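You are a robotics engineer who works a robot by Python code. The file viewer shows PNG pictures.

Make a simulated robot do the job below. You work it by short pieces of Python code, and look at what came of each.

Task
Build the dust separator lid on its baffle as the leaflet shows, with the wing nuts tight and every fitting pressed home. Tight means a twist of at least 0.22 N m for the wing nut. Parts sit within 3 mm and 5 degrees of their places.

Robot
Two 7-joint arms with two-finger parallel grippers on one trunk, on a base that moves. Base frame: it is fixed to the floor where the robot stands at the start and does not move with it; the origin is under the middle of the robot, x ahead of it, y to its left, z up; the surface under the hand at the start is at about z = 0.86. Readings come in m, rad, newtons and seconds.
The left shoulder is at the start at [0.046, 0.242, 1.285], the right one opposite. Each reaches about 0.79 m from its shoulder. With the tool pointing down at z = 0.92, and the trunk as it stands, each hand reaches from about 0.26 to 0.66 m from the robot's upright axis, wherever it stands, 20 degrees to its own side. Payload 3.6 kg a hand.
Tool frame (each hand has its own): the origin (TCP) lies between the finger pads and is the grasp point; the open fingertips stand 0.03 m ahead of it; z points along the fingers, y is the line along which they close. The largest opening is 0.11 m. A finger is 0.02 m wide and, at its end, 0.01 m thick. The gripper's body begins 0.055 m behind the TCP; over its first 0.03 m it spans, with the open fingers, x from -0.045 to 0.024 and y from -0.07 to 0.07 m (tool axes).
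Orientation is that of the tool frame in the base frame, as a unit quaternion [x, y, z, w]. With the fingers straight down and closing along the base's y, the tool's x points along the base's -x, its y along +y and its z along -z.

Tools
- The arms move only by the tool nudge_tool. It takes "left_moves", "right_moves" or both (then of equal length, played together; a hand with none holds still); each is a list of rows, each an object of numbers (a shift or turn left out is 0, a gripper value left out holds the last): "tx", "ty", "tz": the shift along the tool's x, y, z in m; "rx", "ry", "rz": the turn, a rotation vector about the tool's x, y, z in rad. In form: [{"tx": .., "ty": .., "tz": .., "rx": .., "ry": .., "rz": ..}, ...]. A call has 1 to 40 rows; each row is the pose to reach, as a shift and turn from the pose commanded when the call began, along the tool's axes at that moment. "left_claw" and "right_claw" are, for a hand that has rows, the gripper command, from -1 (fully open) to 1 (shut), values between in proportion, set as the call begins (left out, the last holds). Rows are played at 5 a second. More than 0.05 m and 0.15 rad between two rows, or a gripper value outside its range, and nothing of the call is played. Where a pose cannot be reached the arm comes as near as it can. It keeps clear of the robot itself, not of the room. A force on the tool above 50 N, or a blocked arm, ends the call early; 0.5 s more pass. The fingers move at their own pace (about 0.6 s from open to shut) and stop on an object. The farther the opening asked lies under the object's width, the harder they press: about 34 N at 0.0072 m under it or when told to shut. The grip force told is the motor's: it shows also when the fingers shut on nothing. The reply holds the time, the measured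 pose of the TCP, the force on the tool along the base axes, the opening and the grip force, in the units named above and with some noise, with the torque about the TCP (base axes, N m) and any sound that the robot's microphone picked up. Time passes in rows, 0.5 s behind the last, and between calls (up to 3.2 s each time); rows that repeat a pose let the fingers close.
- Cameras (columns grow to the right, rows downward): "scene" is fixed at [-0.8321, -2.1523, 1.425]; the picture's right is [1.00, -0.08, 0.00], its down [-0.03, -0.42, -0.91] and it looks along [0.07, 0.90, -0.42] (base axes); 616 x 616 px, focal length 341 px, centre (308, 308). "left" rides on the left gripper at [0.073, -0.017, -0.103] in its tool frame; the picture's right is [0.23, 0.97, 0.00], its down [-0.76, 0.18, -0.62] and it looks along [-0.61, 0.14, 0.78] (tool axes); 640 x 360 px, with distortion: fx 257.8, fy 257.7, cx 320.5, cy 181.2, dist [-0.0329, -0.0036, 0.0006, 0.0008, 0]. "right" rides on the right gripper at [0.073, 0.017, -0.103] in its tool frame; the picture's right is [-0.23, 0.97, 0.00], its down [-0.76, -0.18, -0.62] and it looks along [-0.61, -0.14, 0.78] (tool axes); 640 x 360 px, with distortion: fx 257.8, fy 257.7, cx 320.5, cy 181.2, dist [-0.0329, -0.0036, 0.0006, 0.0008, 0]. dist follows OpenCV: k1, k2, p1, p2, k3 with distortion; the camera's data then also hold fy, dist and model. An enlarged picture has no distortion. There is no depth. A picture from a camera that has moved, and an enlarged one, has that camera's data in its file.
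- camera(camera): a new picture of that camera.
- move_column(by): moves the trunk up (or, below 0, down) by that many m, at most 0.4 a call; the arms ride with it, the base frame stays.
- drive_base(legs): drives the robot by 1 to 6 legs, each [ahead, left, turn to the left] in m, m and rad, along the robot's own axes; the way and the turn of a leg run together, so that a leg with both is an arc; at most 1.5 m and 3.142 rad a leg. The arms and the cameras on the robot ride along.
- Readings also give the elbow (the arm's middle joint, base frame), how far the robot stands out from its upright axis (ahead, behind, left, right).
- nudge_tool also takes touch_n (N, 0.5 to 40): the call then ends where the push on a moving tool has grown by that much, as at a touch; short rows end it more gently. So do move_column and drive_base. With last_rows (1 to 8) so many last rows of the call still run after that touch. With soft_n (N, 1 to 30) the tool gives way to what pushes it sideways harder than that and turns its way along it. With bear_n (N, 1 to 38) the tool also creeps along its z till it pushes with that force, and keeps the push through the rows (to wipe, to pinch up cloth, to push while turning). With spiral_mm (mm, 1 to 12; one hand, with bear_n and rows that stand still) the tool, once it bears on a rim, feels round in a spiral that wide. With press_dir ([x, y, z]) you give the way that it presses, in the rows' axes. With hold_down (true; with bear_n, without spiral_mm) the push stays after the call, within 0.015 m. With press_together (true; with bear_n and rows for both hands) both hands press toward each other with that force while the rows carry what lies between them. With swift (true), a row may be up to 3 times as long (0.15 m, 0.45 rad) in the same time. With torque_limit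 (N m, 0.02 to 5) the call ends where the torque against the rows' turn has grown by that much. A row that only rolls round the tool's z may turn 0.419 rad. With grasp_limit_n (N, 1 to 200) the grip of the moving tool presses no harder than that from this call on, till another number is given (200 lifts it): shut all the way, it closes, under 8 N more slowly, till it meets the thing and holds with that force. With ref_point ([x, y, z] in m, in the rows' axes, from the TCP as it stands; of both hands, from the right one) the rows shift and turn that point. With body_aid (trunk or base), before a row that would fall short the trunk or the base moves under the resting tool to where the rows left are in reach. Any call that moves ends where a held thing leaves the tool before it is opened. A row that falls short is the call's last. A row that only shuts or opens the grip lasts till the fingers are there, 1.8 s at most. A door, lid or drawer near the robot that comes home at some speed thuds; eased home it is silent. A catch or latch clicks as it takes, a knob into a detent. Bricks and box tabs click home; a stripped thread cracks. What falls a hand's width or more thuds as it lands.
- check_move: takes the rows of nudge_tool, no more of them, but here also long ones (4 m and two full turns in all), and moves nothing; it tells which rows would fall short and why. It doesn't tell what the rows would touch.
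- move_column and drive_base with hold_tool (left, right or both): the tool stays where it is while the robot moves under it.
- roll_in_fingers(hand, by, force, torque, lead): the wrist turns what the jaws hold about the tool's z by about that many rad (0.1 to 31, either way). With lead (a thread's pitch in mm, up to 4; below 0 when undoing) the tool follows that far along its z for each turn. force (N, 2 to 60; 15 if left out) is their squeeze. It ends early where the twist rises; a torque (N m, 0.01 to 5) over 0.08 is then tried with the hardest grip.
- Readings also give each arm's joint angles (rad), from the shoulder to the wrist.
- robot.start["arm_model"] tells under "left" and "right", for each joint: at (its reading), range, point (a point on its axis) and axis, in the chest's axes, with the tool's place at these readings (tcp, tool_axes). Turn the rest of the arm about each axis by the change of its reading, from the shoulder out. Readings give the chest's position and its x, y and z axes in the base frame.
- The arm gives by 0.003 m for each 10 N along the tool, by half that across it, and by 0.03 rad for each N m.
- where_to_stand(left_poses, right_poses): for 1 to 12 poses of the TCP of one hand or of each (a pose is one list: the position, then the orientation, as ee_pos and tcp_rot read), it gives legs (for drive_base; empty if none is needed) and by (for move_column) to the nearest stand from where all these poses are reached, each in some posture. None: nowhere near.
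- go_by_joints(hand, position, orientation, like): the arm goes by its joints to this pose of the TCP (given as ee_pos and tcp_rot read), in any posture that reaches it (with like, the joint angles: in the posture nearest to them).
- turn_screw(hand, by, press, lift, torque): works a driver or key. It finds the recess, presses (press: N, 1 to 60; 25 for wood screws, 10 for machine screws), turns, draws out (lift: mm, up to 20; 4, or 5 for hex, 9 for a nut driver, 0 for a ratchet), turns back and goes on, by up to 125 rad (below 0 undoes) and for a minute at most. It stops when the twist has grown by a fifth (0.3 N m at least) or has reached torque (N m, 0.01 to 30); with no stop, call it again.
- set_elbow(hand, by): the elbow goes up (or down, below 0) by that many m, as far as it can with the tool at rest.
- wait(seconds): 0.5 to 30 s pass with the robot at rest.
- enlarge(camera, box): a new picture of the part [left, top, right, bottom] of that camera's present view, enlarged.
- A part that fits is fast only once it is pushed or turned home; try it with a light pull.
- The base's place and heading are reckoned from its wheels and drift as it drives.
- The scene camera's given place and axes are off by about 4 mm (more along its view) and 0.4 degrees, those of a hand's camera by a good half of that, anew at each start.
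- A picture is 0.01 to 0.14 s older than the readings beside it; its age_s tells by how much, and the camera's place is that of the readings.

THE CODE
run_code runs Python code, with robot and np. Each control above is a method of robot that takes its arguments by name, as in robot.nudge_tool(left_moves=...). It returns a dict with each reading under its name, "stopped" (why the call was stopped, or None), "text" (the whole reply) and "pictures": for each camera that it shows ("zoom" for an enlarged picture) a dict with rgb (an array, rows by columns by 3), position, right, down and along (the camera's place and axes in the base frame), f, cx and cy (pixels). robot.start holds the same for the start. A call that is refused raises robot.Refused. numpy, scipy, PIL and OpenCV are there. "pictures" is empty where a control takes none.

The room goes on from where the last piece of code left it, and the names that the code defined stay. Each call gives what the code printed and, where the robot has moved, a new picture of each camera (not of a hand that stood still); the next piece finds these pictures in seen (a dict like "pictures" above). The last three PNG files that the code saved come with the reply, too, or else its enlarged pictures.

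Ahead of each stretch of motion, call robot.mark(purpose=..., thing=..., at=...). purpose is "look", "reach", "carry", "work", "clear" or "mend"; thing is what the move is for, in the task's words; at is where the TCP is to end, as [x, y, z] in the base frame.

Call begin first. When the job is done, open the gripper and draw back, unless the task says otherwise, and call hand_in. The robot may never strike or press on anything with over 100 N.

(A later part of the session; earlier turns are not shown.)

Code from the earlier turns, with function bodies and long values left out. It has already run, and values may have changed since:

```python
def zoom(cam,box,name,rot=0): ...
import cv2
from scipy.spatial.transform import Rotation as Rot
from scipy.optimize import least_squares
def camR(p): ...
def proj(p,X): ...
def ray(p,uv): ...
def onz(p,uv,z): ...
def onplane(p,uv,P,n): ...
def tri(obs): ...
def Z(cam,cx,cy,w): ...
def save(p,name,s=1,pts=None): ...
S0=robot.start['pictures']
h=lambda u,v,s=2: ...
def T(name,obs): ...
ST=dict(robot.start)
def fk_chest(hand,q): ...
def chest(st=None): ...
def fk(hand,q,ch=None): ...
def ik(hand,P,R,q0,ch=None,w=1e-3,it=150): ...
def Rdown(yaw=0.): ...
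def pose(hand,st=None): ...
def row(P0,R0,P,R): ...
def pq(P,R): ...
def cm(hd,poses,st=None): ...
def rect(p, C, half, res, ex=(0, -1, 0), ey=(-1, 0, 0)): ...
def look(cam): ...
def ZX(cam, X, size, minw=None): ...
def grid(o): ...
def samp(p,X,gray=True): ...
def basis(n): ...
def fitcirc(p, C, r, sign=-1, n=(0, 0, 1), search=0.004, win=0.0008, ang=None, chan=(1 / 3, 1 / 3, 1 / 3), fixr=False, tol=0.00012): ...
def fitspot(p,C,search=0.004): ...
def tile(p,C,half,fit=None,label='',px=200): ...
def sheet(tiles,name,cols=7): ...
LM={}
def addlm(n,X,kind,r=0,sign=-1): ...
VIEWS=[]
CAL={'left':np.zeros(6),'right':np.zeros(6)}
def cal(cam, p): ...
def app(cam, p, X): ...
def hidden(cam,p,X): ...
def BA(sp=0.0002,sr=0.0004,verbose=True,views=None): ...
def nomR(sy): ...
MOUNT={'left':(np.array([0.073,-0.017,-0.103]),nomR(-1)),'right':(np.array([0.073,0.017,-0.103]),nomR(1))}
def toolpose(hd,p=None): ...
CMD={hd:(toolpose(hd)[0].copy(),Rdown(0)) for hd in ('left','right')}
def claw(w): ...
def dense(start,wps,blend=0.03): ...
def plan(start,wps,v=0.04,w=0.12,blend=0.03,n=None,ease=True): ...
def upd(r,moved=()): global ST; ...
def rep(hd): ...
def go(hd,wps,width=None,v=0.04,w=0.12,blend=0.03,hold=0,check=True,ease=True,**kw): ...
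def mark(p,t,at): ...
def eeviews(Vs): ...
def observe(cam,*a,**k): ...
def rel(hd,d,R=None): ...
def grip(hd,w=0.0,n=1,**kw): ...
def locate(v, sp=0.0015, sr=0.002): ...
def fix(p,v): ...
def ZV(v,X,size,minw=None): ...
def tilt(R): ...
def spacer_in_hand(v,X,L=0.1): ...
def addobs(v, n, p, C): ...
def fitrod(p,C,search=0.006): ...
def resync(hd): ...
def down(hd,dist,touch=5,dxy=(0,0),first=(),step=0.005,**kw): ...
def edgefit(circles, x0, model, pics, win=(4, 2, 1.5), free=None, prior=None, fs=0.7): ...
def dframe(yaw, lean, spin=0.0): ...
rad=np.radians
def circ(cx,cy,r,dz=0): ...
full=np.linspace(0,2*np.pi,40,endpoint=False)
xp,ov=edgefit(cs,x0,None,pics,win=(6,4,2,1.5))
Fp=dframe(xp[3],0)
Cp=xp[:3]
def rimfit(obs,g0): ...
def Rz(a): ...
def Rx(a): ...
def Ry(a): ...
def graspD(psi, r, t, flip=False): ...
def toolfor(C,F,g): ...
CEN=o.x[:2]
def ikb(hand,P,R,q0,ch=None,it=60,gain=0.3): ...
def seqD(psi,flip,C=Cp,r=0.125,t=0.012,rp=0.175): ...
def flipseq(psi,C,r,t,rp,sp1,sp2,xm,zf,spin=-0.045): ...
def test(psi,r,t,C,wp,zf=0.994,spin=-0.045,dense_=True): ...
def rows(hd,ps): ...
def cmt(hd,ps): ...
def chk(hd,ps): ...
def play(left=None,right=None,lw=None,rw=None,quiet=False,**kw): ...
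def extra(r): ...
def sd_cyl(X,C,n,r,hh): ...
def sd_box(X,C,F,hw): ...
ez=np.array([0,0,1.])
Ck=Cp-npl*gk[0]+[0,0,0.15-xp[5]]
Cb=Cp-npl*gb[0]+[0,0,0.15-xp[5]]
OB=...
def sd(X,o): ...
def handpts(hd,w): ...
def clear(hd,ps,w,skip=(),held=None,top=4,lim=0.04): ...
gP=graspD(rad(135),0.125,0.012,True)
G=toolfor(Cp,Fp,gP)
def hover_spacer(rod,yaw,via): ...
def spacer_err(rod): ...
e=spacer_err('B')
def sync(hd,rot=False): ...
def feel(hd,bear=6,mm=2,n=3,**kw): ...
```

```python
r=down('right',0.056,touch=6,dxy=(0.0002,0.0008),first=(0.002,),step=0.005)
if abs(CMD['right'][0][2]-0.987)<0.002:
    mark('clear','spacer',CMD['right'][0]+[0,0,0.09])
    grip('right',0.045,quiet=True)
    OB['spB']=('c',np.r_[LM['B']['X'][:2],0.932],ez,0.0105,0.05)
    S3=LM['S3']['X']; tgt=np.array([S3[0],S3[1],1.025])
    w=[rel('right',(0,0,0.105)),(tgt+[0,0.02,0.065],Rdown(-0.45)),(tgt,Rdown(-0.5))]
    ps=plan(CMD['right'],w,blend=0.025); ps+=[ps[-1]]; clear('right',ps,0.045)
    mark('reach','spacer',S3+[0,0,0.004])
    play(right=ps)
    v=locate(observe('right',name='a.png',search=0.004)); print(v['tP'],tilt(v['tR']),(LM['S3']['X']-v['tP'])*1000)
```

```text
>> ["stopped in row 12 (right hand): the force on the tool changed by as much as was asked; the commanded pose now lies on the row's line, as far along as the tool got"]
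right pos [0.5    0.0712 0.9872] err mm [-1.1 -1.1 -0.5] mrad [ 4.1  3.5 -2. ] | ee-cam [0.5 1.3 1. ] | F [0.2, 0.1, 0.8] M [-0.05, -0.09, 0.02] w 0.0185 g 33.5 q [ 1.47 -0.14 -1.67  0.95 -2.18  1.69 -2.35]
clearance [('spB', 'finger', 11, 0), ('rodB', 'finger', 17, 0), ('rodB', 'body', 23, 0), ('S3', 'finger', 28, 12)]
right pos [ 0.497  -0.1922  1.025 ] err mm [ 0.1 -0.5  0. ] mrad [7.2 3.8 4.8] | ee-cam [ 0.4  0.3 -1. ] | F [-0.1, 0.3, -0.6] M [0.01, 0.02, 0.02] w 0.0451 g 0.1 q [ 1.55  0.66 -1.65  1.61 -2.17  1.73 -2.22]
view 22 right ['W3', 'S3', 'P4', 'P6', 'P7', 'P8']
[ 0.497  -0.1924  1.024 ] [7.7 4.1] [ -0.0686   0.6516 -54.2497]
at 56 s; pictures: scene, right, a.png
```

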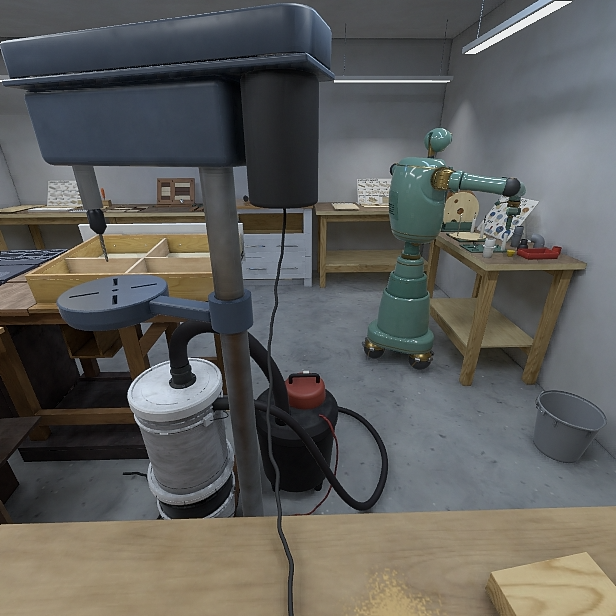

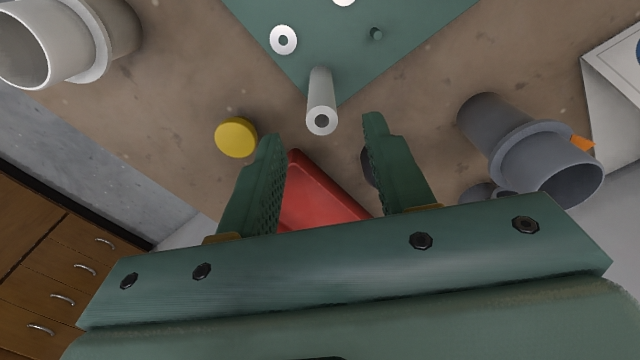

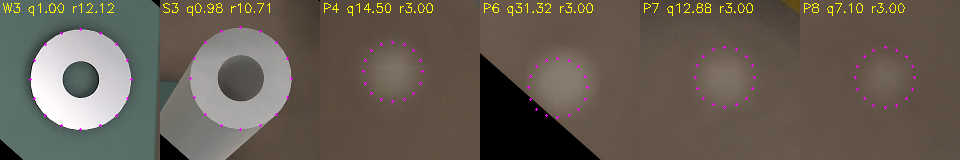

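```python
v['ob'].pop('P6')
_fs=fitspot
def fitspot(p,C,search=0.004):
    uv=proj(p,np.array(C)+np.array([[a,b,0] for a in (-.011,.011) for b in (-.011,.011)])); H,W=p['rgb'].shape[:2]
    if uv.min()<0 or uv[:,0].max()>W or uv[:,1].max()>H: return None
    if rect(p,C,0.011,0.001).sum(2).min()<60: return None
    return _fs(p,C,search)
FIT22=[fix(Z('right',530,150,180),v),fix(Z('right',70,50,160),v),fix(Z('right',236,137,106),v)]
def retrim(hd,rv): CMD[hd]=(CMD[hd][0],Rot.from_rotvec(np.array(rv)/1000).as_matrix()@CMD[hd][1])
retrim('right',(5,3.5,1.5))
go('right',[rel('right',(0,0.0004,-0.0505),Rdown(-0.5))],v=0.02,quiet=True)
grip('right',0.0)
zS=LM['S3']['X'].copy(); LM['S3']['on']=False; OB.pop('S3')
v=locate(observe('right',name=None,search=0.004)); print(v['tP'],tilt(v['tR']),v['d']*1000)
ht,hb=spacer_in_hand(v,zS)
if ST['right_width']>0.017:
    hover_spacer('A',-0.2,(0.45,-0.06))
    e=spacer_err('A')
```

```text
right pos [ 0.4965 -0.1913  0.9742] err mm [-0.4  0.  -0.3] mrad [-0.7  7.9 -5.5] | ee-cam [-0.3 -0.  -0.4] | F [-0.1, -0.2, 0.8] M [0.04, 0.02, 0.05] w 0.0186 g 34.6 q [ 1.46  0.63 -1.67  1.56 -2.21  1.63 -2.18]
view 23 right ['W3', 'P4', 'P7', 'P8']
[ 0.4968 -0.1921  0.9743] [-1.1  7.9] [-0.3815  0.5901  0.3582 -0.3138 -0.1125 -0.4076]
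top [-0.3918  1.1261  4.5327] 0.010482768772126368 0.6888888888888889 bottom [ -0.8708   0.853  104.5341] 0.94
clearance [('rodA', 'held', 14, 13)]
right pos [0.3676 0.1425 1.1489] err mm [-0.8  0.6  0.3] mrad [ 3.7  4.3 -5. ] | ee-cam [ 0.3  0.3 -0.1] | F [0.0, 0.7, -1.0] M [0.03, 0.0, 0.01] w 0.0186 g 33.9 q [ 1.78 -0.22 -1.52  1.36 -2.09  1.97 -2.  ]
view 24 right ['W1', 'W2', 'W3', 'N1', 'N2', 'N3', 'B', 'C', 'P1', 'P2', 'P3', 'P5', 'P6', 'P7', 'P8']
view 25 left ['W1', 'W2', 'W3', 'N2', 'N3', 'B', 'C', 'P1', 'P2', 'P3', 'P7', 'P8']
right [  0.0926  -1.6066 -11.9831] [ 1.1213  0.3674  0.7633 -0.6638 -1.3981  0.5648]
left [  0.1716  -1.5773 -11.9831] [ 0.1969 -0.7296 -0.2645 -1.6698 -2.1108 -0.2266]
tri [  0.1446  -1.6268 -12.0494] [0.0305 0.0305] tilt [2.7 4. ]
at 62 s; pictures: scene, right, b.png, a.png
```

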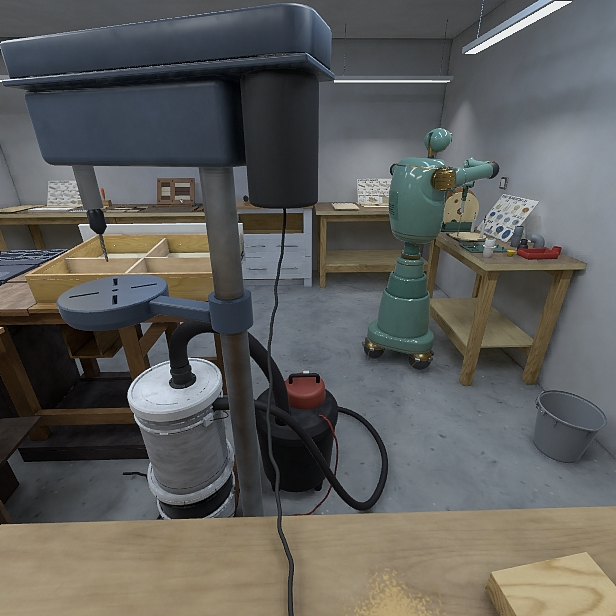

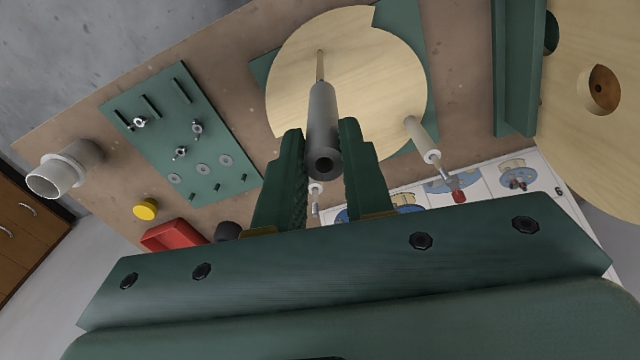

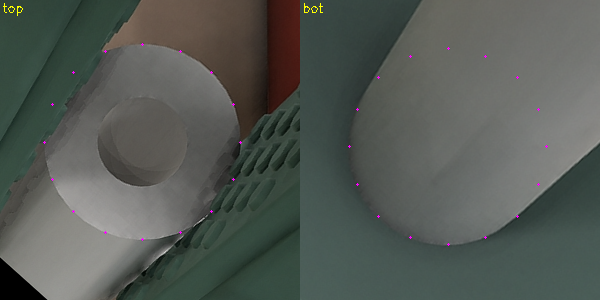

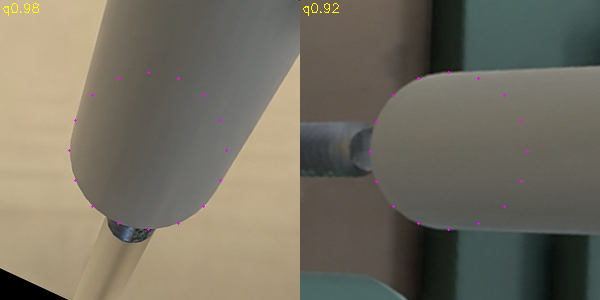

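```python
r=down('right',0.167,touch=6,dxy=(0.0,-0.0013),first=(0.002,0.006,0.009,0.012,0.015,0.019),step=0.005)
z=CMD['right'][0][2]
if 1.11<z<1.122:
    feel('right',8,2)
    z=CMD['right'][0][2]
    if z<1.1: r=down('right',z-0.983,touch=6,first=(0.002,),step=0.005)
```

```text
>> ["stopped in row 36 (right hand): the force on the tool changed by as much as was asked; the commanded pose now lies on the row's line, as far along as the tool got"]
right pos [0.3688 0.1402 0.9876] err mm [ 0.5 -0.4 -0.3] mrad [ 1.   2.6 -4.8] | ee-cam [ 0.8 -0.4  0.5] | F [-1.0, -0.7, 1.2] M [-0.03, 0.01, -0.04] w 0.0186 g 33.5 q [ 1.45 -0.22 -1.72  1.31 -2.24  1.71 -1.9 ]
at 70 s; pictures: scene, right
```

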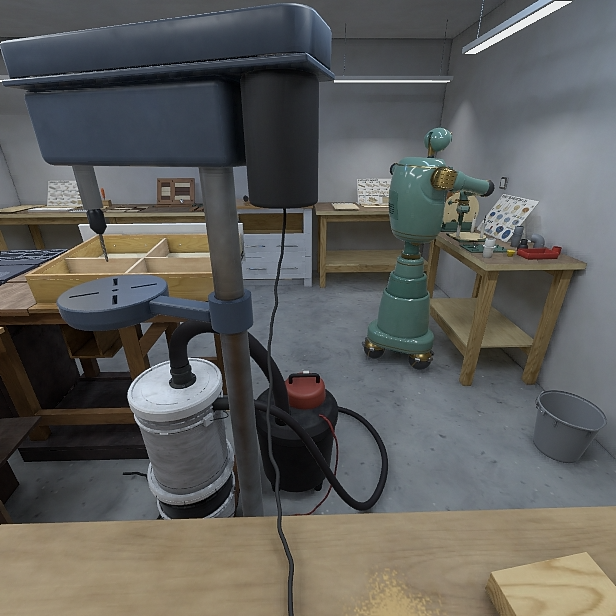

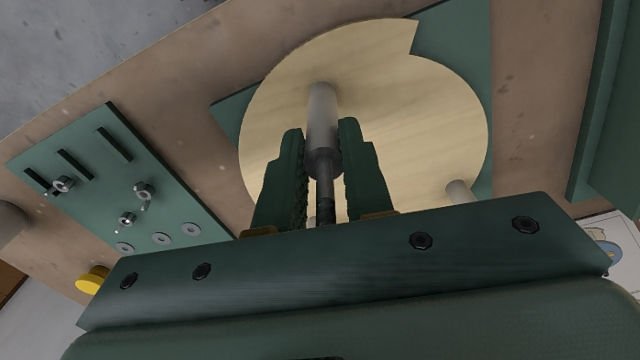

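```python
OB['spA']=('c',np.r_[LM['A']['X'][:2],0.932],ez,0.0105,0.05)
BA(sp=0.0008,sr=0.0012,verbose=False); print({n:LM[n]['X'] for n in ('A','B','C','W1','P1')},CAL)
def campic(hd,P,R):
    m=MOUNT[hd]; Rc=R@m[1]; p=dict(S0[hd]); p['position']=np.array(P)+R@m[0]; p['right'],p['down'],p['along']=Rc.T; return p
def handmask(hd,w):
    p=campic(hd,np.zeros(3),np.eye(3)); M=np.zeros((360,640),np.uint8)
    for s in (-1,1):
        for (z0,z1,t) in ((0,0.031,0.011),(-0.055,0,0.017)):
            uv=proj(p,[(x,s*(w/2+y),z) for x in (-.011,.011) for y in (-0.001,t) for z in (z0,z1)]); cv2.fillConvexPoly(M,cv2.convexHull(uv.astype(np.int32)),1)
    poly=np.array([(0,360),(0,335),(58,250),(113,184),(505,243),(546,310),(605,360)])
    if hd=='right': poly=np.array([(60,360),(76,325),(120,255),(543,189),(614,260),(640,290),(640,360)])
    cv2.fillPoly(M,[poly.astype(np.int32)],1); return M
def vis(hd,P,R,w,X):
    from scipy.ndimage import distance_transform_edt as edt
    key=(hd,round(w,3))
    if key not in vis.c: M=np.pad(handmask(hd,w),1,constant_values=1); vis.c[key]=edt(M==0)[1:-1,1:-1]
    p=campic(hd,P,R); uv=proj(p,X); dep=(np.atleast_2d(X)-p['position'])@p['along']
    return np.array([vis.c[key][int(v),int(u)] if 0<=u<640 and 0<=v<360 and d>0 else 0 for (u,v),d in zip(uv,dep)])
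vis.c={}
key=[np.r_[LM[n]['X'][:2],z] for n in 'ABC' for z in (1.01,1.07)]+[np.r_[CEN,1.05]]
lms=[LM[n]['X'] for n in ('W1','W2','W3','N1','N2','N3','P5','P6','P7','P8')]
res=[]
for x in (0.38,0.41,0.44,0.47):
  for y in (-0.06,-0.02,0.02):
    for yaw in (-0.6,-0.3,0,0.2):
      for pit in (0,-0.2,-0.4):
        R=Rz(yaw)@Ry(pit)@Rdown(0); P=np.array([x,y,1.26]); a=vis('right',P,R,0.04,key); b=vis('right',P,R,0.04,lms)
        res.append((min(a.min(),25)+2*(b>10).sum(),x,y,yaw,pit,a.min(),(b>10).sum()))
res.sort(reverse=True)
for r_ in res[:12]: print(np.round(r_,2))
```

```text
{'A': array([0.3694, 0.1425, 1.0315]), 'B': array([0.503 , 0.073 , 1.0315]), 'C': array([0.5162, 0.2274, 1.0314]), 'W1': array([ 0.4596, -0.0824,  0.8714]), 'P1': array([0.4036, 0.0076, 0.8613])} {'left': array([ 0.002 ,  0.0019, -0.0007, -0.0005,  0.0008,  0.0012]), 'right': array([-0.0009, -0.0004,  0.0038,  0.0024,  0.0026,  0.0004])}
[28.94  0.38 -0.02  0.    0.    8.94 10.  ]
[28.77  0.38 -0.06  0.2   0.   10.77  9.  ]
[28.    0.41 -0.06  0.2   0.   14.    7.  ]
[24.    0.38 -0.06  0.    0.    4.   10.  ]
[20.    0.47  0.02 -0.3   0.    0.   10.  ]
[20.    0.47  0.02 -0.6   0.    0.   10.  ]
[20.    0.47 -0.02 -0.6   0.    0.   10.  ]
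[20.    0.44  0.02 -0.3   0.    0.   10.  ]
[20.    0.44  0.02 -0.6   0.    0.   10.  ]
[20.    0.44  0.02 -0.6  -0.2   0.   10.  ]
[20.    0.44 -0.02 -0.3   0.    0.   10.  ]
[20.    0.44 -0.02 -0.6   0.    0.   10.  ]
at 70 s; pictures: none, as the robot has not moved
```

```python
res=[]
for wdt in (0.04,0.11):
 for z in (1.24,1.28):
  for x in (0.32,0.35,0.38,0.41):
   for y in (-0.06,-0.03,0.0,0.03,0.06):
    for yaw in (-0.6,-0.3,0,0.2):
      for pit in (0,-0.15,-0.3):
        R=Rz(yaw)@Ry(pit)@Rdown(0); P=np.array([x,y,z]); a=vis('right',P,R,wdt,key); b=vis('right',P,R,wdt,lms)
        res.append((min(a.min(),25)+2*(b>10).sum(),wdt,x,y,z,yaw,pit,a.min(),(b>10).sum()))
res.sort(reverse=True)
for r_ in res[:16]: print(np.round(r_,2))
```

```text
[45.    0.04  0.35 -0.06  1.28  0.    0.   26.4  10.  ]
[45.    0.04  0.35 -0.06  1.24  0.    0.   28.18 10.  ]
[45.    0.04  0.32 -0.06  1.24  0.   -0.15 28.64 10.  ]
[40.    0.04  0.32 -0.06  1.28  0.   -0.15 20.   10.  ]
[39.7   0.04  0.32 -0.06  1.28  0.    0.   19.7  10.  ]
[38.    0.04  0.32 -0.06  1.24  0.    0.   20.    9.  ]
[35.23  0.04  0.38  0.06  1.28  0.2   0.   15.23 10.  ]
[34.36  0.04  0.32  0.    1.24 -0.3   0.   22.36  6.  ]
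[34.12  0.04  0.32  0.    1.28 -0.3   0.   20.12  7.  ]
[32.81  0.11  0.32  0.06  1.28  0.2   0.   12.81 10.  ]
[32.12  0.11  0.35  0.03  1.24 -0.3   0.   16.12  8.  ]
[32.04  0.11  0.38  0.    1.24  0.    0.   12.04 10.  ]
[32.    0.04  0.38 -0.03  1.24  0.    0.   12.   10.  ]
[31.66  0.04  0.38 -0.06  1.24  0.2   0.   11.66 10.  ]
[31.31  0.11  0.38  0.    1.28  0.    0.   11.31 10.  ]
[31.31  0.11  0.35  0.    1.24  0.   -0.15 11.31 10.  ]
at 70 s; pictures: none, as the robot has not moved
```

```python
POST=(np.array([0.35,-0.06,1.24]),Rdown(0))
w=[rel('right',(0,0,0.13)),POST]
ps=plan(CMD['right'],w,blend=0.05); clear('right',ps,0.04)
if chk('right',ps):
    mark('clear','spacer',POST[0]); grip('right',0.04,quiet=True); play(right=ps)
    vr=observe('right',name='a.png'); vl=observe('left',name='b.png',skip=('P4',)); BA(sp=0.0008,sr=0.0012); locate(vr); locate(vl)
    print(vl['tP'],G[0],(1000*Rot.from_matrix(vl['tR']@G[1].T).as_rotvec()).round(1))
    pp=ZV(vl,Cp+Fp@np.array([-0.08,0.11,-0.006]),0.08)
    aa=rad(np.linspace(60,150,30)); save(pp,'c.png',2,proj(pp,[Cp+Fp@np.array([xp[5]*np.cos(a),xp[5]*np.sin(a),-d]) for a in aa for d in (0,0.012)]))
```

```text
clearance [('spA', 'finger', 7, 0), ('rodA', 'finger', 14, 0), ('rodA', 'body', 24, 0)]
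right pos [ 0.3491 -0.0621  1.2389] err mm [-0.9 -2.1 -1.1] mrad [ 4.4  5.1 -4.2] | ee-cam [ 0.9  0.6 -0.6] | F [0.5, 0.5, -0.5] M [0.02, -0.03, 0.0] w 0.0397 g 0.1 q [ 1.97  0.44 -1.44  1.97 -1.9   2.09 -2.27]
view 26 right ['W1', 'W2', 'W3', 'N1', 'N2', 'N3', 'A', 'B', 'C', 'P1', 'P2', 'P3', 'P4', 'P5', 'P6', 'P7', 'P8']
view 27 left ['W1', 'W2', 'W3', 'N1', 'N2', 'N3', 'A', 'B', 'C', 'P1', 'P2', 'P3', 'P5', 'P6', 'P7', 'P8']
cost 52.37917258157689
L [ 1.8174  1.7606 -0.569  -0.5501  0.8337  1.2983] [0.4096 0.5407 1.3405 0.5159 0.5431 1.0421]
R [-0.8972 -0.3568  4.0916  2.2029  2.4726  0.1731] [0.4799 0.6231 1.3311 0.6943 0.7196 1.0055]
right rms 0.07 {} [-0.3  -0.5   0.28  0.4  -0.52  0.87]
right rms 0.06 {} [-0.62  0.55 -0.02 -0.31 -0.24 -0.18]
right rms 0.10 {} [ 0.77  0.12  0.25 -0.89 -0.85  1.16]
left rms 0.04 {} [ 0.03 -0.11 -0.11 -0.23 -0.75 -0.08]
right rms 0.35 {'P4': np.float64(1.39)} [ 0.59  0.55  0.48 -0.98  1.1  -1.62]
left rms 0.05 {} [ 0.07 -0.01 -0.08 -0.11 -0.68  0.01]
W1 [ 0.4597 -0.0826  0.871 ] [0.65 0.42 1.48]
W2 [ 0.4573 -0.1321  0.871 ] [0.68 0.47 1.48]
W3 [ 0.451  -0.1958  0.871 ] [0.71 0.54 1.49]
N1 [ 0.388  -0.0814  0.8789] [0.64 0.43 1.48]
N2 [ 0.4097 -0.1374  0.879 ] [0.67 0.48 1.48]
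N3 [ 0.3393 -0.1581  0.879 ] [0.67 0.51 1.48]
A [0.3695 0.1422 1.031 ] [0.57 0.3  1.41]
B [0.5032 0.0728 1.0312] [0.63 0.33 1.4 ]
C [0.5164 0.2274 1.0311] [0.63 0.26 1.4 ]
P1 [0.4037 0.0075 0.861 ] [0.61 0.36 1.49]
[0.3905 0.3904 1.1673] [0.3965 0.3913 1.0992] [ 0.5  1.1 -4.8]
at 74 s; pictures: scene, right, a.png, b.png, c.png
```

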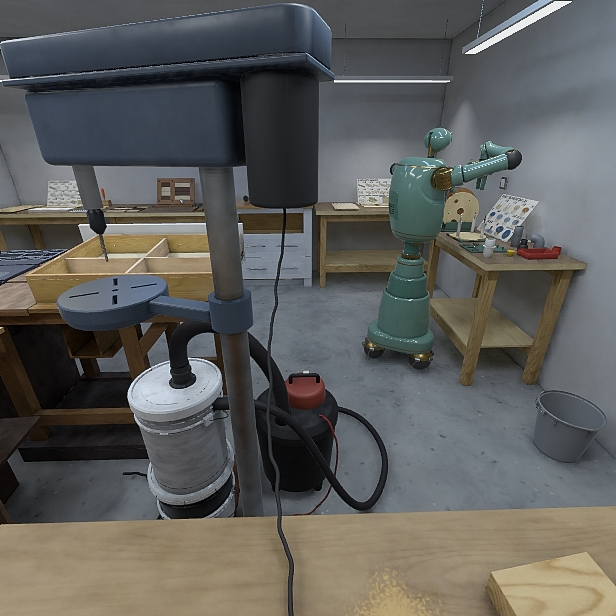

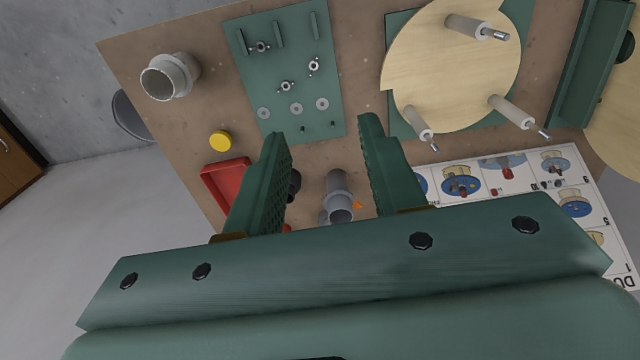

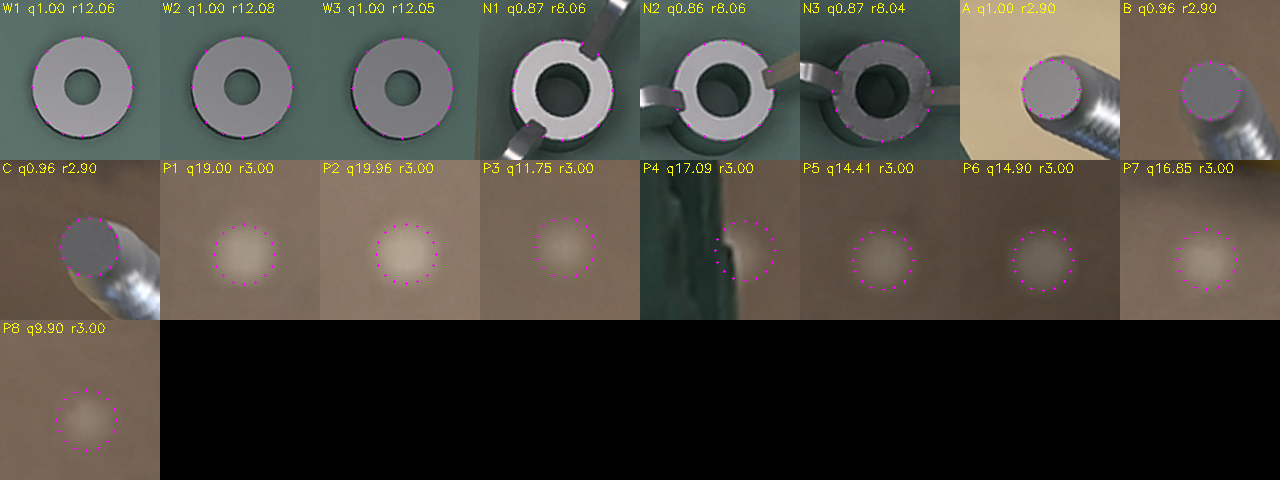

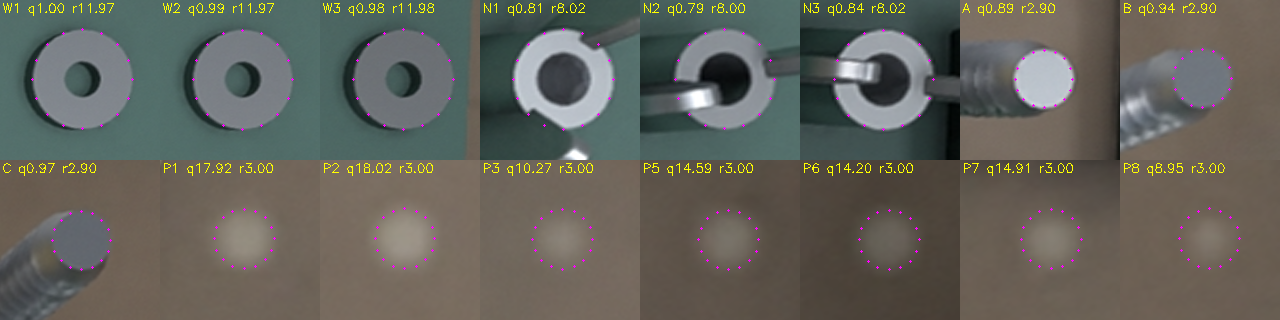

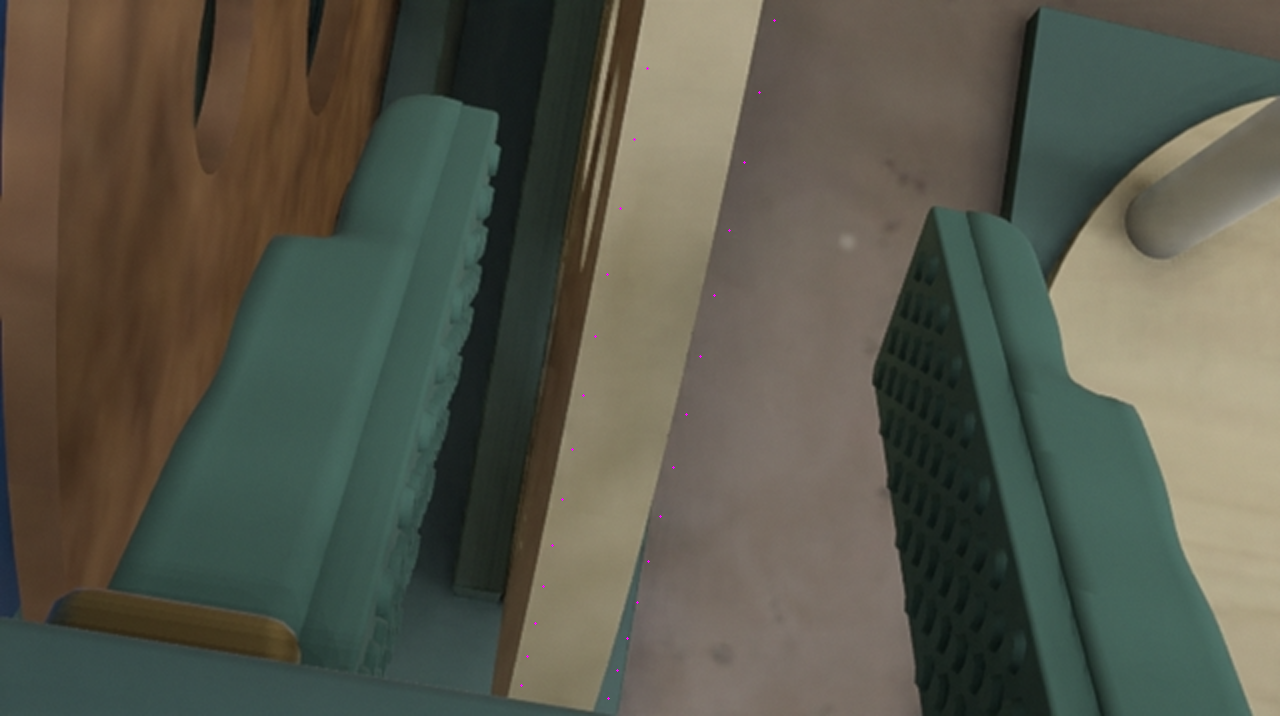

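```python
vr['ob'].pop('P4'); LM['P4']['on']=False; BA(sp=0.0008,sr=0.0012,verbose=False)
_loc=locate
def locate(v,sp=0.0012,sr=0.0018):
    for k in range(3):
        _loc(v,sp,sr); bad=[]
        for n,o in v['ob'].items():
            cc=(LM[n]['X']-v['cp'])@v['cR']; bad.append((np.linalg.norm(cc[:2]/cc[2]-o)*cc[2]*cc[2]/np.linalg.norm(cc),n))
        if bad and max(bad)[0]>0.0006: print('drop',max(bad)); v['ob'].pop(max(bad)[1])
        else: break
    return v
Cp=Cp+[0,0.0013,0]; Ck=Ck+[0,0.0013,0]; Cb=Cb+[0,0.0013,0]
G=toolfor(Cp,Fp,gP); off=np.array([-0.001,0.0006,0])
mark('reach','plywood disc',G[0])
go('left',[(G[0]+off,G[1])],v=0.02)
grip('left',0.0)
print(ST['left_width'])
```

```text
left pos [0.3954 0.3925 1.0983] err mm [-0.1 -0.7 -1. ] mrad [ 0.4  3.6 -3.3] | ee-cam [ 1.8 -0.9  0.1] | F [0.1, 0.0, -0.3] M [0.02, -0.01, 0.04] w 0.0398 g 0.1 q [ 1.38  1.73 -1.53  2.41 -2.58  0.96  0.69]
left pos [0.3963 0.3921 1.0988] err mm [ 0.8 -1.1 -0.4] mrad [ 2.5  4.3 -2.9] | ee-cam [ 0.8 -0.2 -0. ] | F [-0.5, 0.9, 0.5] M [0.01, -0.02, 0.06] w 0.0123 g 33.8 q [ 1.38  1.73 -1.53  2.4  -2.58  0.96  0.69]
0.0123
at 76 s; pictures: scene, left
```

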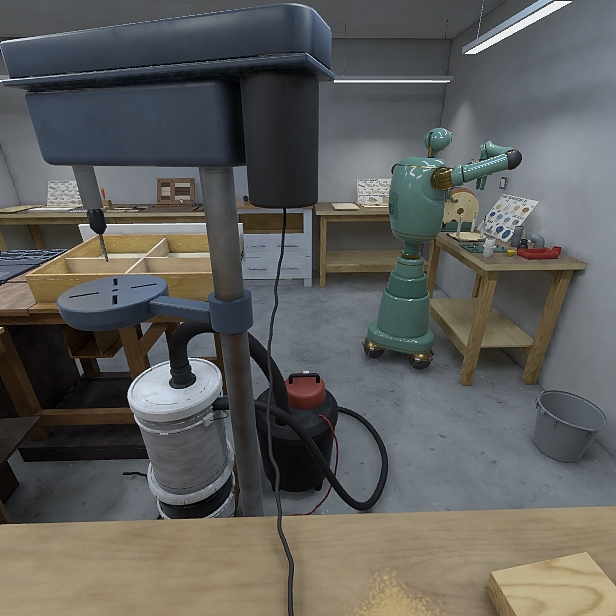

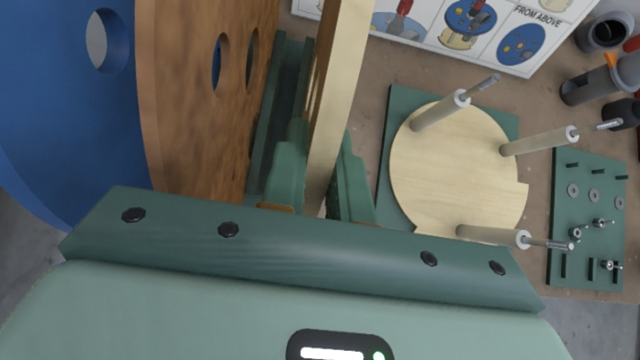

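```python
def heldpts(g,R,t):
    pts=np.array([(r*np.cos(a),r*np.sin(a),-d) for a in np.linspace(0,2*np.pi,72,endpoint=False) for r in np.linspace(0.02,R,12) for d in (0,t)])
    return (pts-g[0])@g[1]
def fliprows(g,C,zh,lift=0.078,spin=-0.045,off=np.zeros(3),start=None):
    w=[toolfor(C+[0,0,lift],Fp,g),toolfor((0.49,C[1]-0.06,C[2]+0.115),dframe(-0.04,-0.5),g),toolfor((0.475,0.23,C[2]+0.115),dframe(-0.04,-1.12),g),toolfor(np.r_[CEN+[0.002,0.012],zh+0.045],Rz(spin)@Rx(0.08),g),toolfor(np.r_[CEN,zh],Rz(spin),g)]
    return [(P+off,R) for P,R in w]
OB.pop('ply')
wp=fliprows(gP,Cp,1.031+0.012+0.018)
ps=plan(wp[0],wp[1:],v=0.025,w=0.075,blend=0.05); print(len(ps))
clear('left',ps,0.012,held=heldpts(gP,0.137,0.012),top=8,lim=0.06)
print(chk('left',[wp[0]]+ps))
SB=Z('scene',458,200,70)
mark('carry','plywood disc',toolfor(np.r_[CEN,0.994],Rz(-0.045),gP)[0])
go('left',[rel('left',(0,0,0.078))],v=0.012)
SA=Z('scene',458,200,70); save(np.hstack([SB['rgb'],SA['rgb']]),'a.png')
```

```text
24
clearance [('rodC', 'held', -4, 9), ('cork', 'camera', 7, 18), ('rodA', 'held', 18, 23), ('rodB', 'held', 18, 23), ('spC', 'held', 23, 8), ('rack', 'held', 23, 0), ('cork', 'body', 29, 12), ('cork', 'finger', 37, 0)]
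True
left pos [0.3983 0.393  1.1759] err mm [ 2.8 -0.3 -1.4] mrad [-0.8 10.4 -4. ] | ee-cam [-1.1 -0.1  0.1] | F [0.0, 0.5, -3.5] M [0.0, 0.35, -0.03] w 0.0123 g 34.2 q [ 1.46  1.75 -1.29  2.41 -2.3   1.18  0.44]
at 79 s; pictures: scene, left, a.png
```

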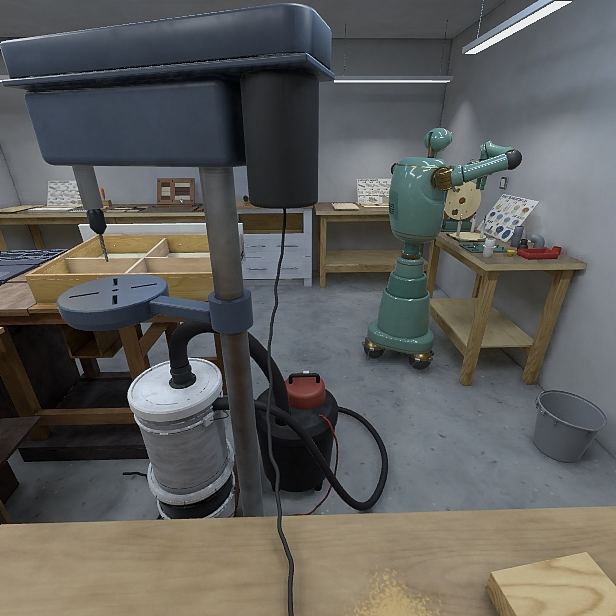

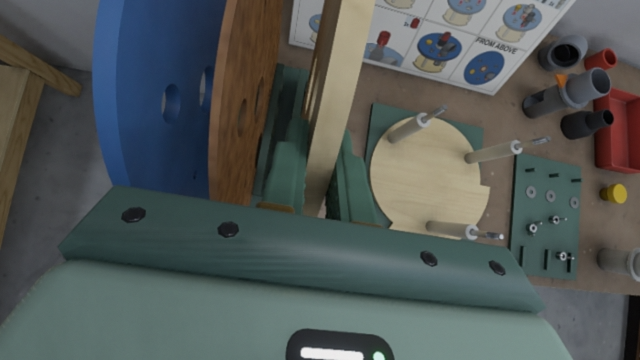

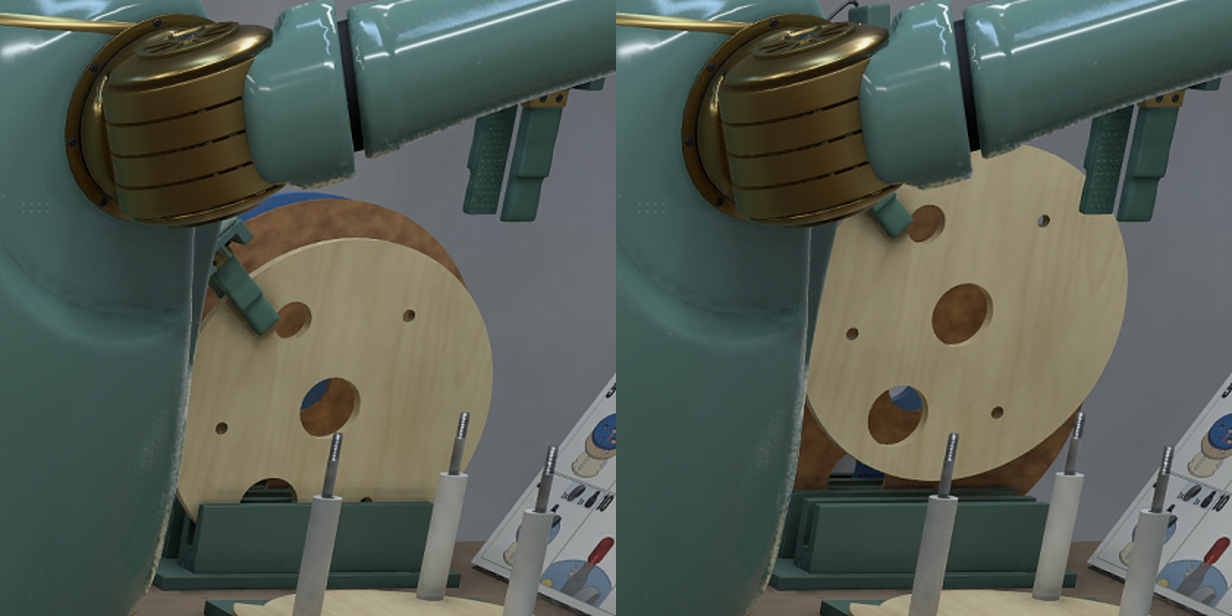

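```python
def fliprows(g,C,zh,lift=0.078,spin=-0.045,off=np.zeros(3),dz=0.):
    w=[toolfor(C+[0,0,lift],Fp,g),toolfor((0.488,C[1]-0.045-dz*2,1.155+dz),dframe(-0.04,-0.42),g),toolfor((0.475,0.235,1.16+dz),dframe(-0.04,-1.05),g),toolfor(np.r_[CEN+[0.0,-0.008],zh+0.05],Rz(spin)@Rx(0.06),g),toolfor(np.r_[CEN,zh],Rz(spin),g)]
    return [(P+off,R) for P,R in w]
wp=fliprows(gP,Cp,1.031+0.012+0.018)
ps=plan(CMD['left'],wp[1:],v=0.025,w=0.075,blend=0.05); print(len(ps))
clear('left',ps,0.012,held=heldpts(gP,0.137,0.012),top=8,lim=0.06)
print(chk('left',ps+[toolfor(np.r_[CEN,0.994],Rz(-0.045),gP)]))
clear('left',[toolfor(np.r_[CEN,0.994],Rz(-0.045),gP)],0.03,top=8,lim=0.08)
```

```text
25
clearance [('rodC', 'held', 10, 9), ('rodA', 'held', 18, 24), ('rodB', 'held', 18, 24), ('rack', 'held', 25, 0), ('cork', 'camera', 25, 19), ('cork', 'finger', 37, 0), ('cork', 'held', 46, 0), ('cork', 'body', 52, 13)]
True
clearance [('rack', 'camera', 19, 0), ('cork', 'camera', 38, 0), ('cork', 'wrist', 53, 0), ('bench', 'body', 57, 0), ('rack', 'body', 59, 0), ('rack', 'flange', 63, 0), ('baffle', 'body', 65, 0), ('spA', 'finger', 67, 0)]
at 79 s; pictures: scene
```

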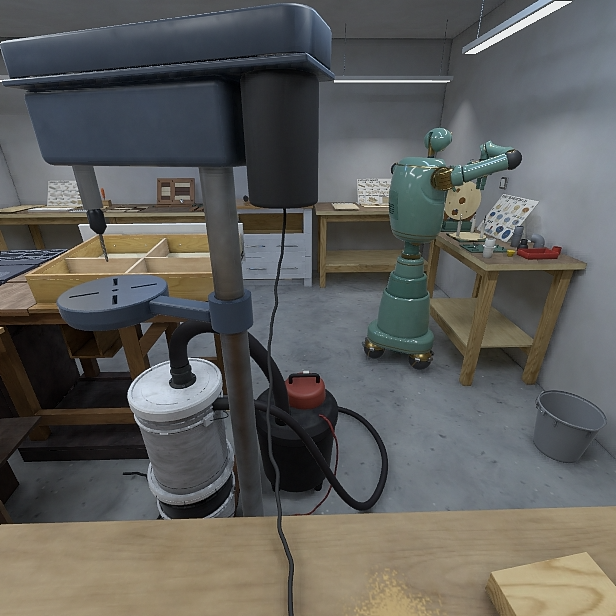

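```python
def fliprows(g,C,zh,lift=0.078,spin=-0.045,off=np.zeros(3),dz=0.,dy=0.045):
    w=[toolfor(C+[0,0,lift],Fp,g),toolfor((0.488,C[1]-dy,1.175+dz),dframe(-0.04,-0.42),g),toolfor((0.475,0.235,1.18+dz),dframe(-0.04,-1.05),g),toolfor(np.r_[CEN+[0.0,-0.008],zh+0.05],Rz(spin)@Rx(0.06),g),toolfor(np.r_[CEN,zh],Rz(spin),g)]
    return [(P+off,R) for P,R in w]
wp=fliprows(gP,Cp,1.031+0.012+0.022)
ps=plan(CMD['left'],wp[1:],v=0.025,w=0.075,blend=0.05); ps+=[ps[-1]]*2; print(len(ps))
clear('left',ps,0.012,held=heldpts(gP,0.137,0.012),top=5,lim=0.06)
if chk('left',ps):
    play(left=ps); print(ST['left_elbow'])
    vr=locate(observe('right',name=None,skip=('A','B','C','P3')))
    vl=locate(observe('left',name='b.png'))
    DP=ZV(vr,np.r_[CEN,1.06],0.2); save(DP,'a.png',2)
```

```text
27
clearance [('rodC', 'held', 22, 24), ('rodB', 'held', 22, 24), ('rodA', 'held', 22, 24), ('rack', 'held', 26, 0), ('cork', 'camera', 29, 19)]
left pos [0.3766 0.2461 1.061 ] err mm [ 0.2 -0.5  2. ] mrad [ 1.8  5.7 -5.4] | ee-cam [1.  0.2 0.2] | F [-0.4, -0.4, -3.8] M [0.42, 0.34, -0.01] w 0.0123 g 34.2 q [ 1.66  1.4  -2.5   2.16  0.98  0.84 -1.97]
[0.1149, 0.548, 1.2611]
view 28 right ['W1', 'W2', 'W3', 'N1', 'N2', 'N3', 'P1', 'P2', 'P5', 'P6', 'P7', 'P8']
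view 29 left ['W1', 'W2', 'N3', 'P2', 'P6', 'P8']
at 86 s; pictures: scene, left, b.png, a.png
```

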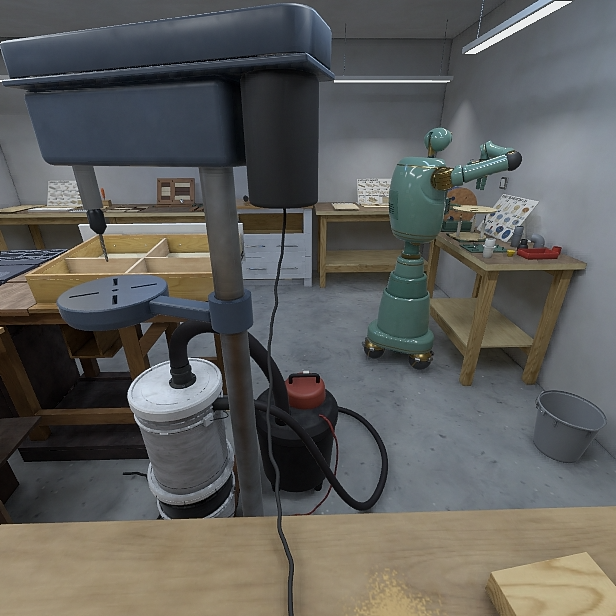

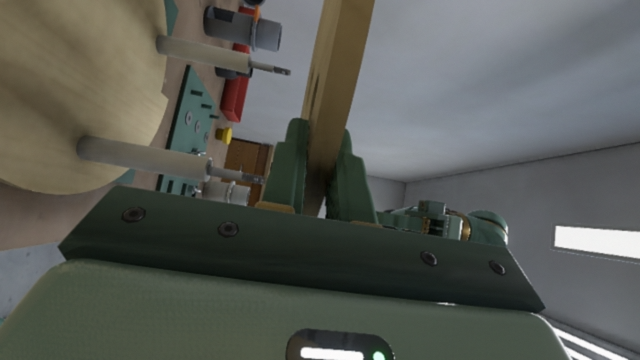

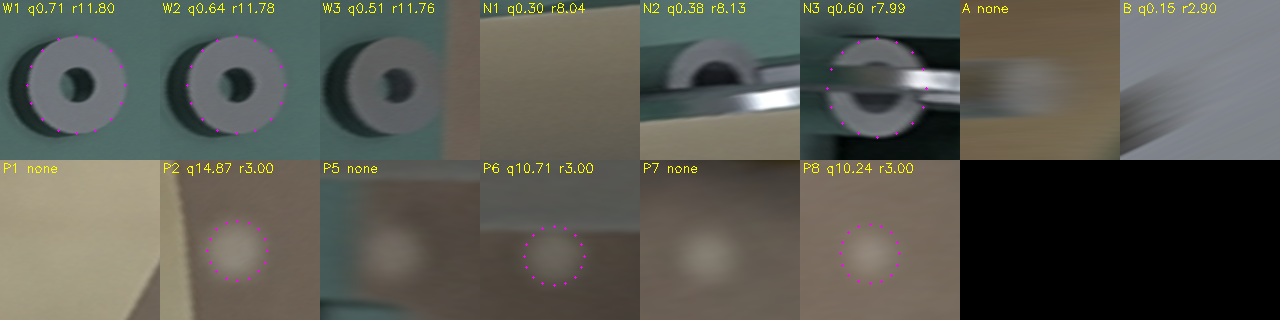

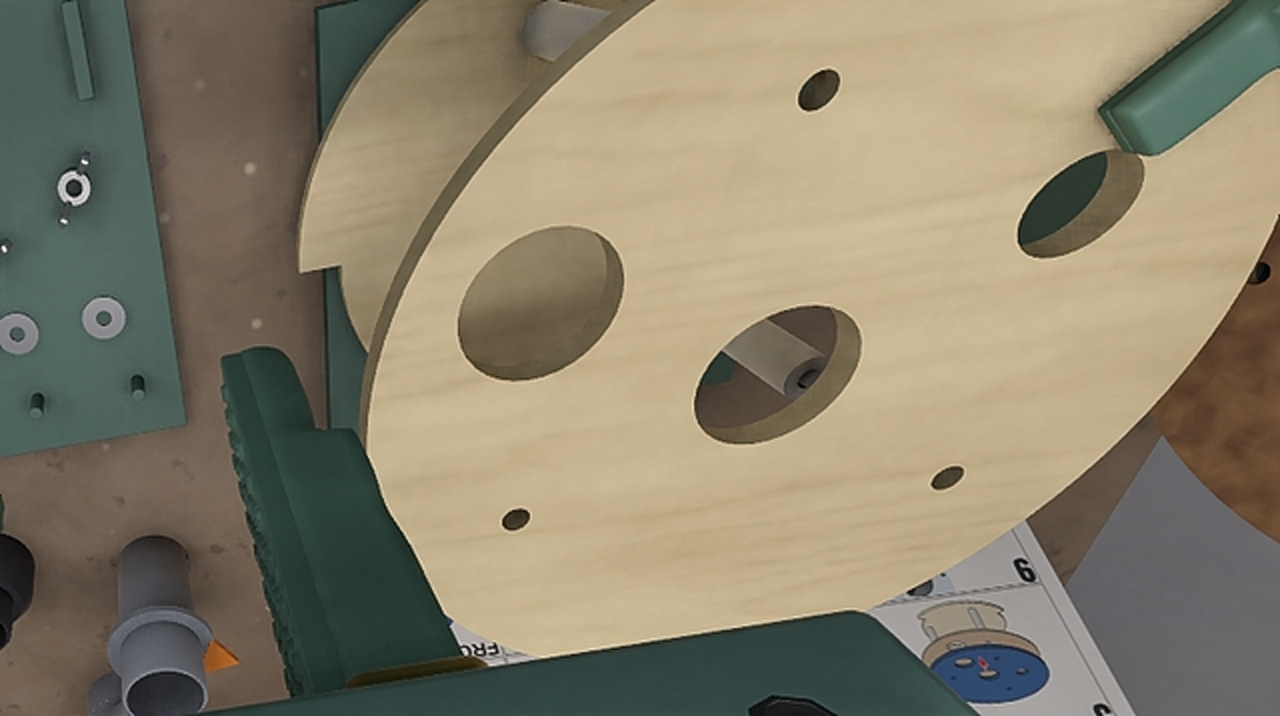

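```python
VIEWS[29]['ob']={}
def rodgeom():
    global CEN,RODS
    rods=np.array([LM[n]['X'][:2] for n in 'ABC'])
    o=least_squares(lambda x:np.linalg.norm(rods-x[:2],axis=1)-x[2],[0.46,0.15,0.09]); CEN=o.x[:2]; RODS=rods-CEN; return o.x
print(rodgeom())
HOLE={'plug':(Rz(-0.045)@np.array([xp[10],xp[11],0]))[:2],'inlet':onz(DP,h(540,303),1.063)[:2]-CEN}
print(HOLE)
def dcirc(kind,rix,dz=0.):
    def f(x):
        F=Rot.from_rotvec(x[3:6]).as_matrix()
        c=RODS[kind] if isinstance(kind,int) else {'c':(0,0),'plug':x[11:13],'inlet':x[13:15]}[kind]
        return x[:3]+F@np.array([c[0],c[1],-dz]),F[:,0],F[:,1],x[rix]
    return f
def discpose(vr,C0,rv0,Rr,t,fixg=False,name='a.png',rimang=((200,285),(20,95)),search=0.008):
    F=Rot.from_rotvec(rv0).as_matrix(); pics=[]; obs=[]
    for i in range(3):
        X=C0+F@np.r_[RODS[i],0]; p=ZV(vr,X,0.035); pics.append(p)
        f=fitcirc(p,X,0.005,0,search=search,n=F[:,2]); obs.append((p,proj(p,f['C'])[0]))
    def f(x):
        Fx=Rot.from_rotvec(x[3:]).as_matrix()
        return np.r_[np.concatenate([proj(p,x[:3]+Fx@np.r_[RODS[i],0])[0]-uv for i,(p,uv) in enumerate(obs)]),(x[3:5]-rv0[:2])/0.02,(x[2]-C0[2])/0.004]
    x=least_squares(f,np.r_[C0,rv0],x_scale=1e-3).x; F=Rot.from_rotvec(x[3:]).as_matrix()
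    for c,s in (((0,0),0.065),(HOLE['plug'],0.045),(HOLE['inlet'],0.065)): pics.append(ZV(vr,x[:3]+F@np.r_[c,0],s))
    pics.append(ZV(vr,x[:3],0.2))
    x0=np.r_[x,0.005,0.0255,0.0156,0.0255,Rr,HOLE['plug'],HOLE['inlet']]
    cs=[(dcirc(i,6),full,[i]) for i in range(3)]+[(dcirc('c',7),full,[3]),(dcirc('plug',8),full,[4]),(dcirc('inlet',9),full,[5])]+[(dcirc('c',10),rad(np.linspace(a,b,30)),[6]) for a,b in rimang]
    prior=np.r_[[0.01]*3,[0.05]*3,0.001,0.001,0.001,0.001,0.002,[0.0001 if fixg else 0.005]*4]
    x,ov=edgefit(cs,x0,None,pics,win=(6,3,2,1.5) if fixg else (14,8,4,2,1.5),prior=prior)
    if name:
        ims=[]
        for p,o in zip(pics[:6],ov):
            im=p['rgb'].copy()
            for u,v in o: cv2.circle(im,(int(u),int(v)),1,(255,0,255),-1)
            ims.append(im[:356,120:520])
        im=pics[6]['rgb'].copy()
        for u,v in ov[6]: cv2.circle(im,(int(u),int(v)),1,(255,0,255),-1)
        save(np.vstack([np.hstack(ims[:3]),np.hstack(ims[3:]),np.hstack([im[:356],np.zeros((356,560,3),np.uint8)])]),name)
    F=Rot.from_rotvec(x[3:6]).as_matrix()
    E=np.array([x[:3]+F@np.r_[RODS[i],-t]-LM[n]['X'] for i,n in enumerate('ABC')])
    print('centre',x[:3],'rot mrad',(x[3:6]*1000).round(1),'radii',(x[6:11]*1000).round(2),x[11:]); print('hole bottoms minus rod tips mm\n',(E*1000).round(2))
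    return x,E
xd,E=discpose(vr,np.r_[CEN,1.063],np.array([0.01,0.01,0]),0.1367,0.012)
F=Rot.from_rotvec(xd[3:6]).as_matrix()
pl_=ZV(vl,np.r_[CEN+[0.02,-0.04],1.04],0.08)
save(pl_,'b.png',2,proj(pl_,[xd[:3]+F@np.array([0.1367*np.cos(a),0.1367*np.sin(a),-0.012]) for a in rad(np.arange(-150,0,3))]+[xd[:3]+F@np.array([0.1367*np.cos(a),0.1367*np.sin(a),-d]) for a in rad(np.arange(80,130,2)) for d in (0,0.012)]+[LM['B']['X']]))
```

```text
[0.4606 0.1543 0.0919]
{'plug': array([-0.0418,  0.0739]), 'inlet': array([-0.0472, -0.0826])}
n 267 inl 1.0 med 0.02
centre [0.458  0.151  1.0661] rot mrad [  4.7   4.2 -24.8] radii [  5.17  25.6   15.64  25.28 136.95] [-0.042   0.074  -0.0471 -0.0824]
hole bottoms minus rod tips mm
 [[-2.91 -0.99 23.46]
 [-4.68 -4.29 22.4 ]
 [-0.84 -4.66 23.17]]
at 86 s; pictures: a.png, b.png
```

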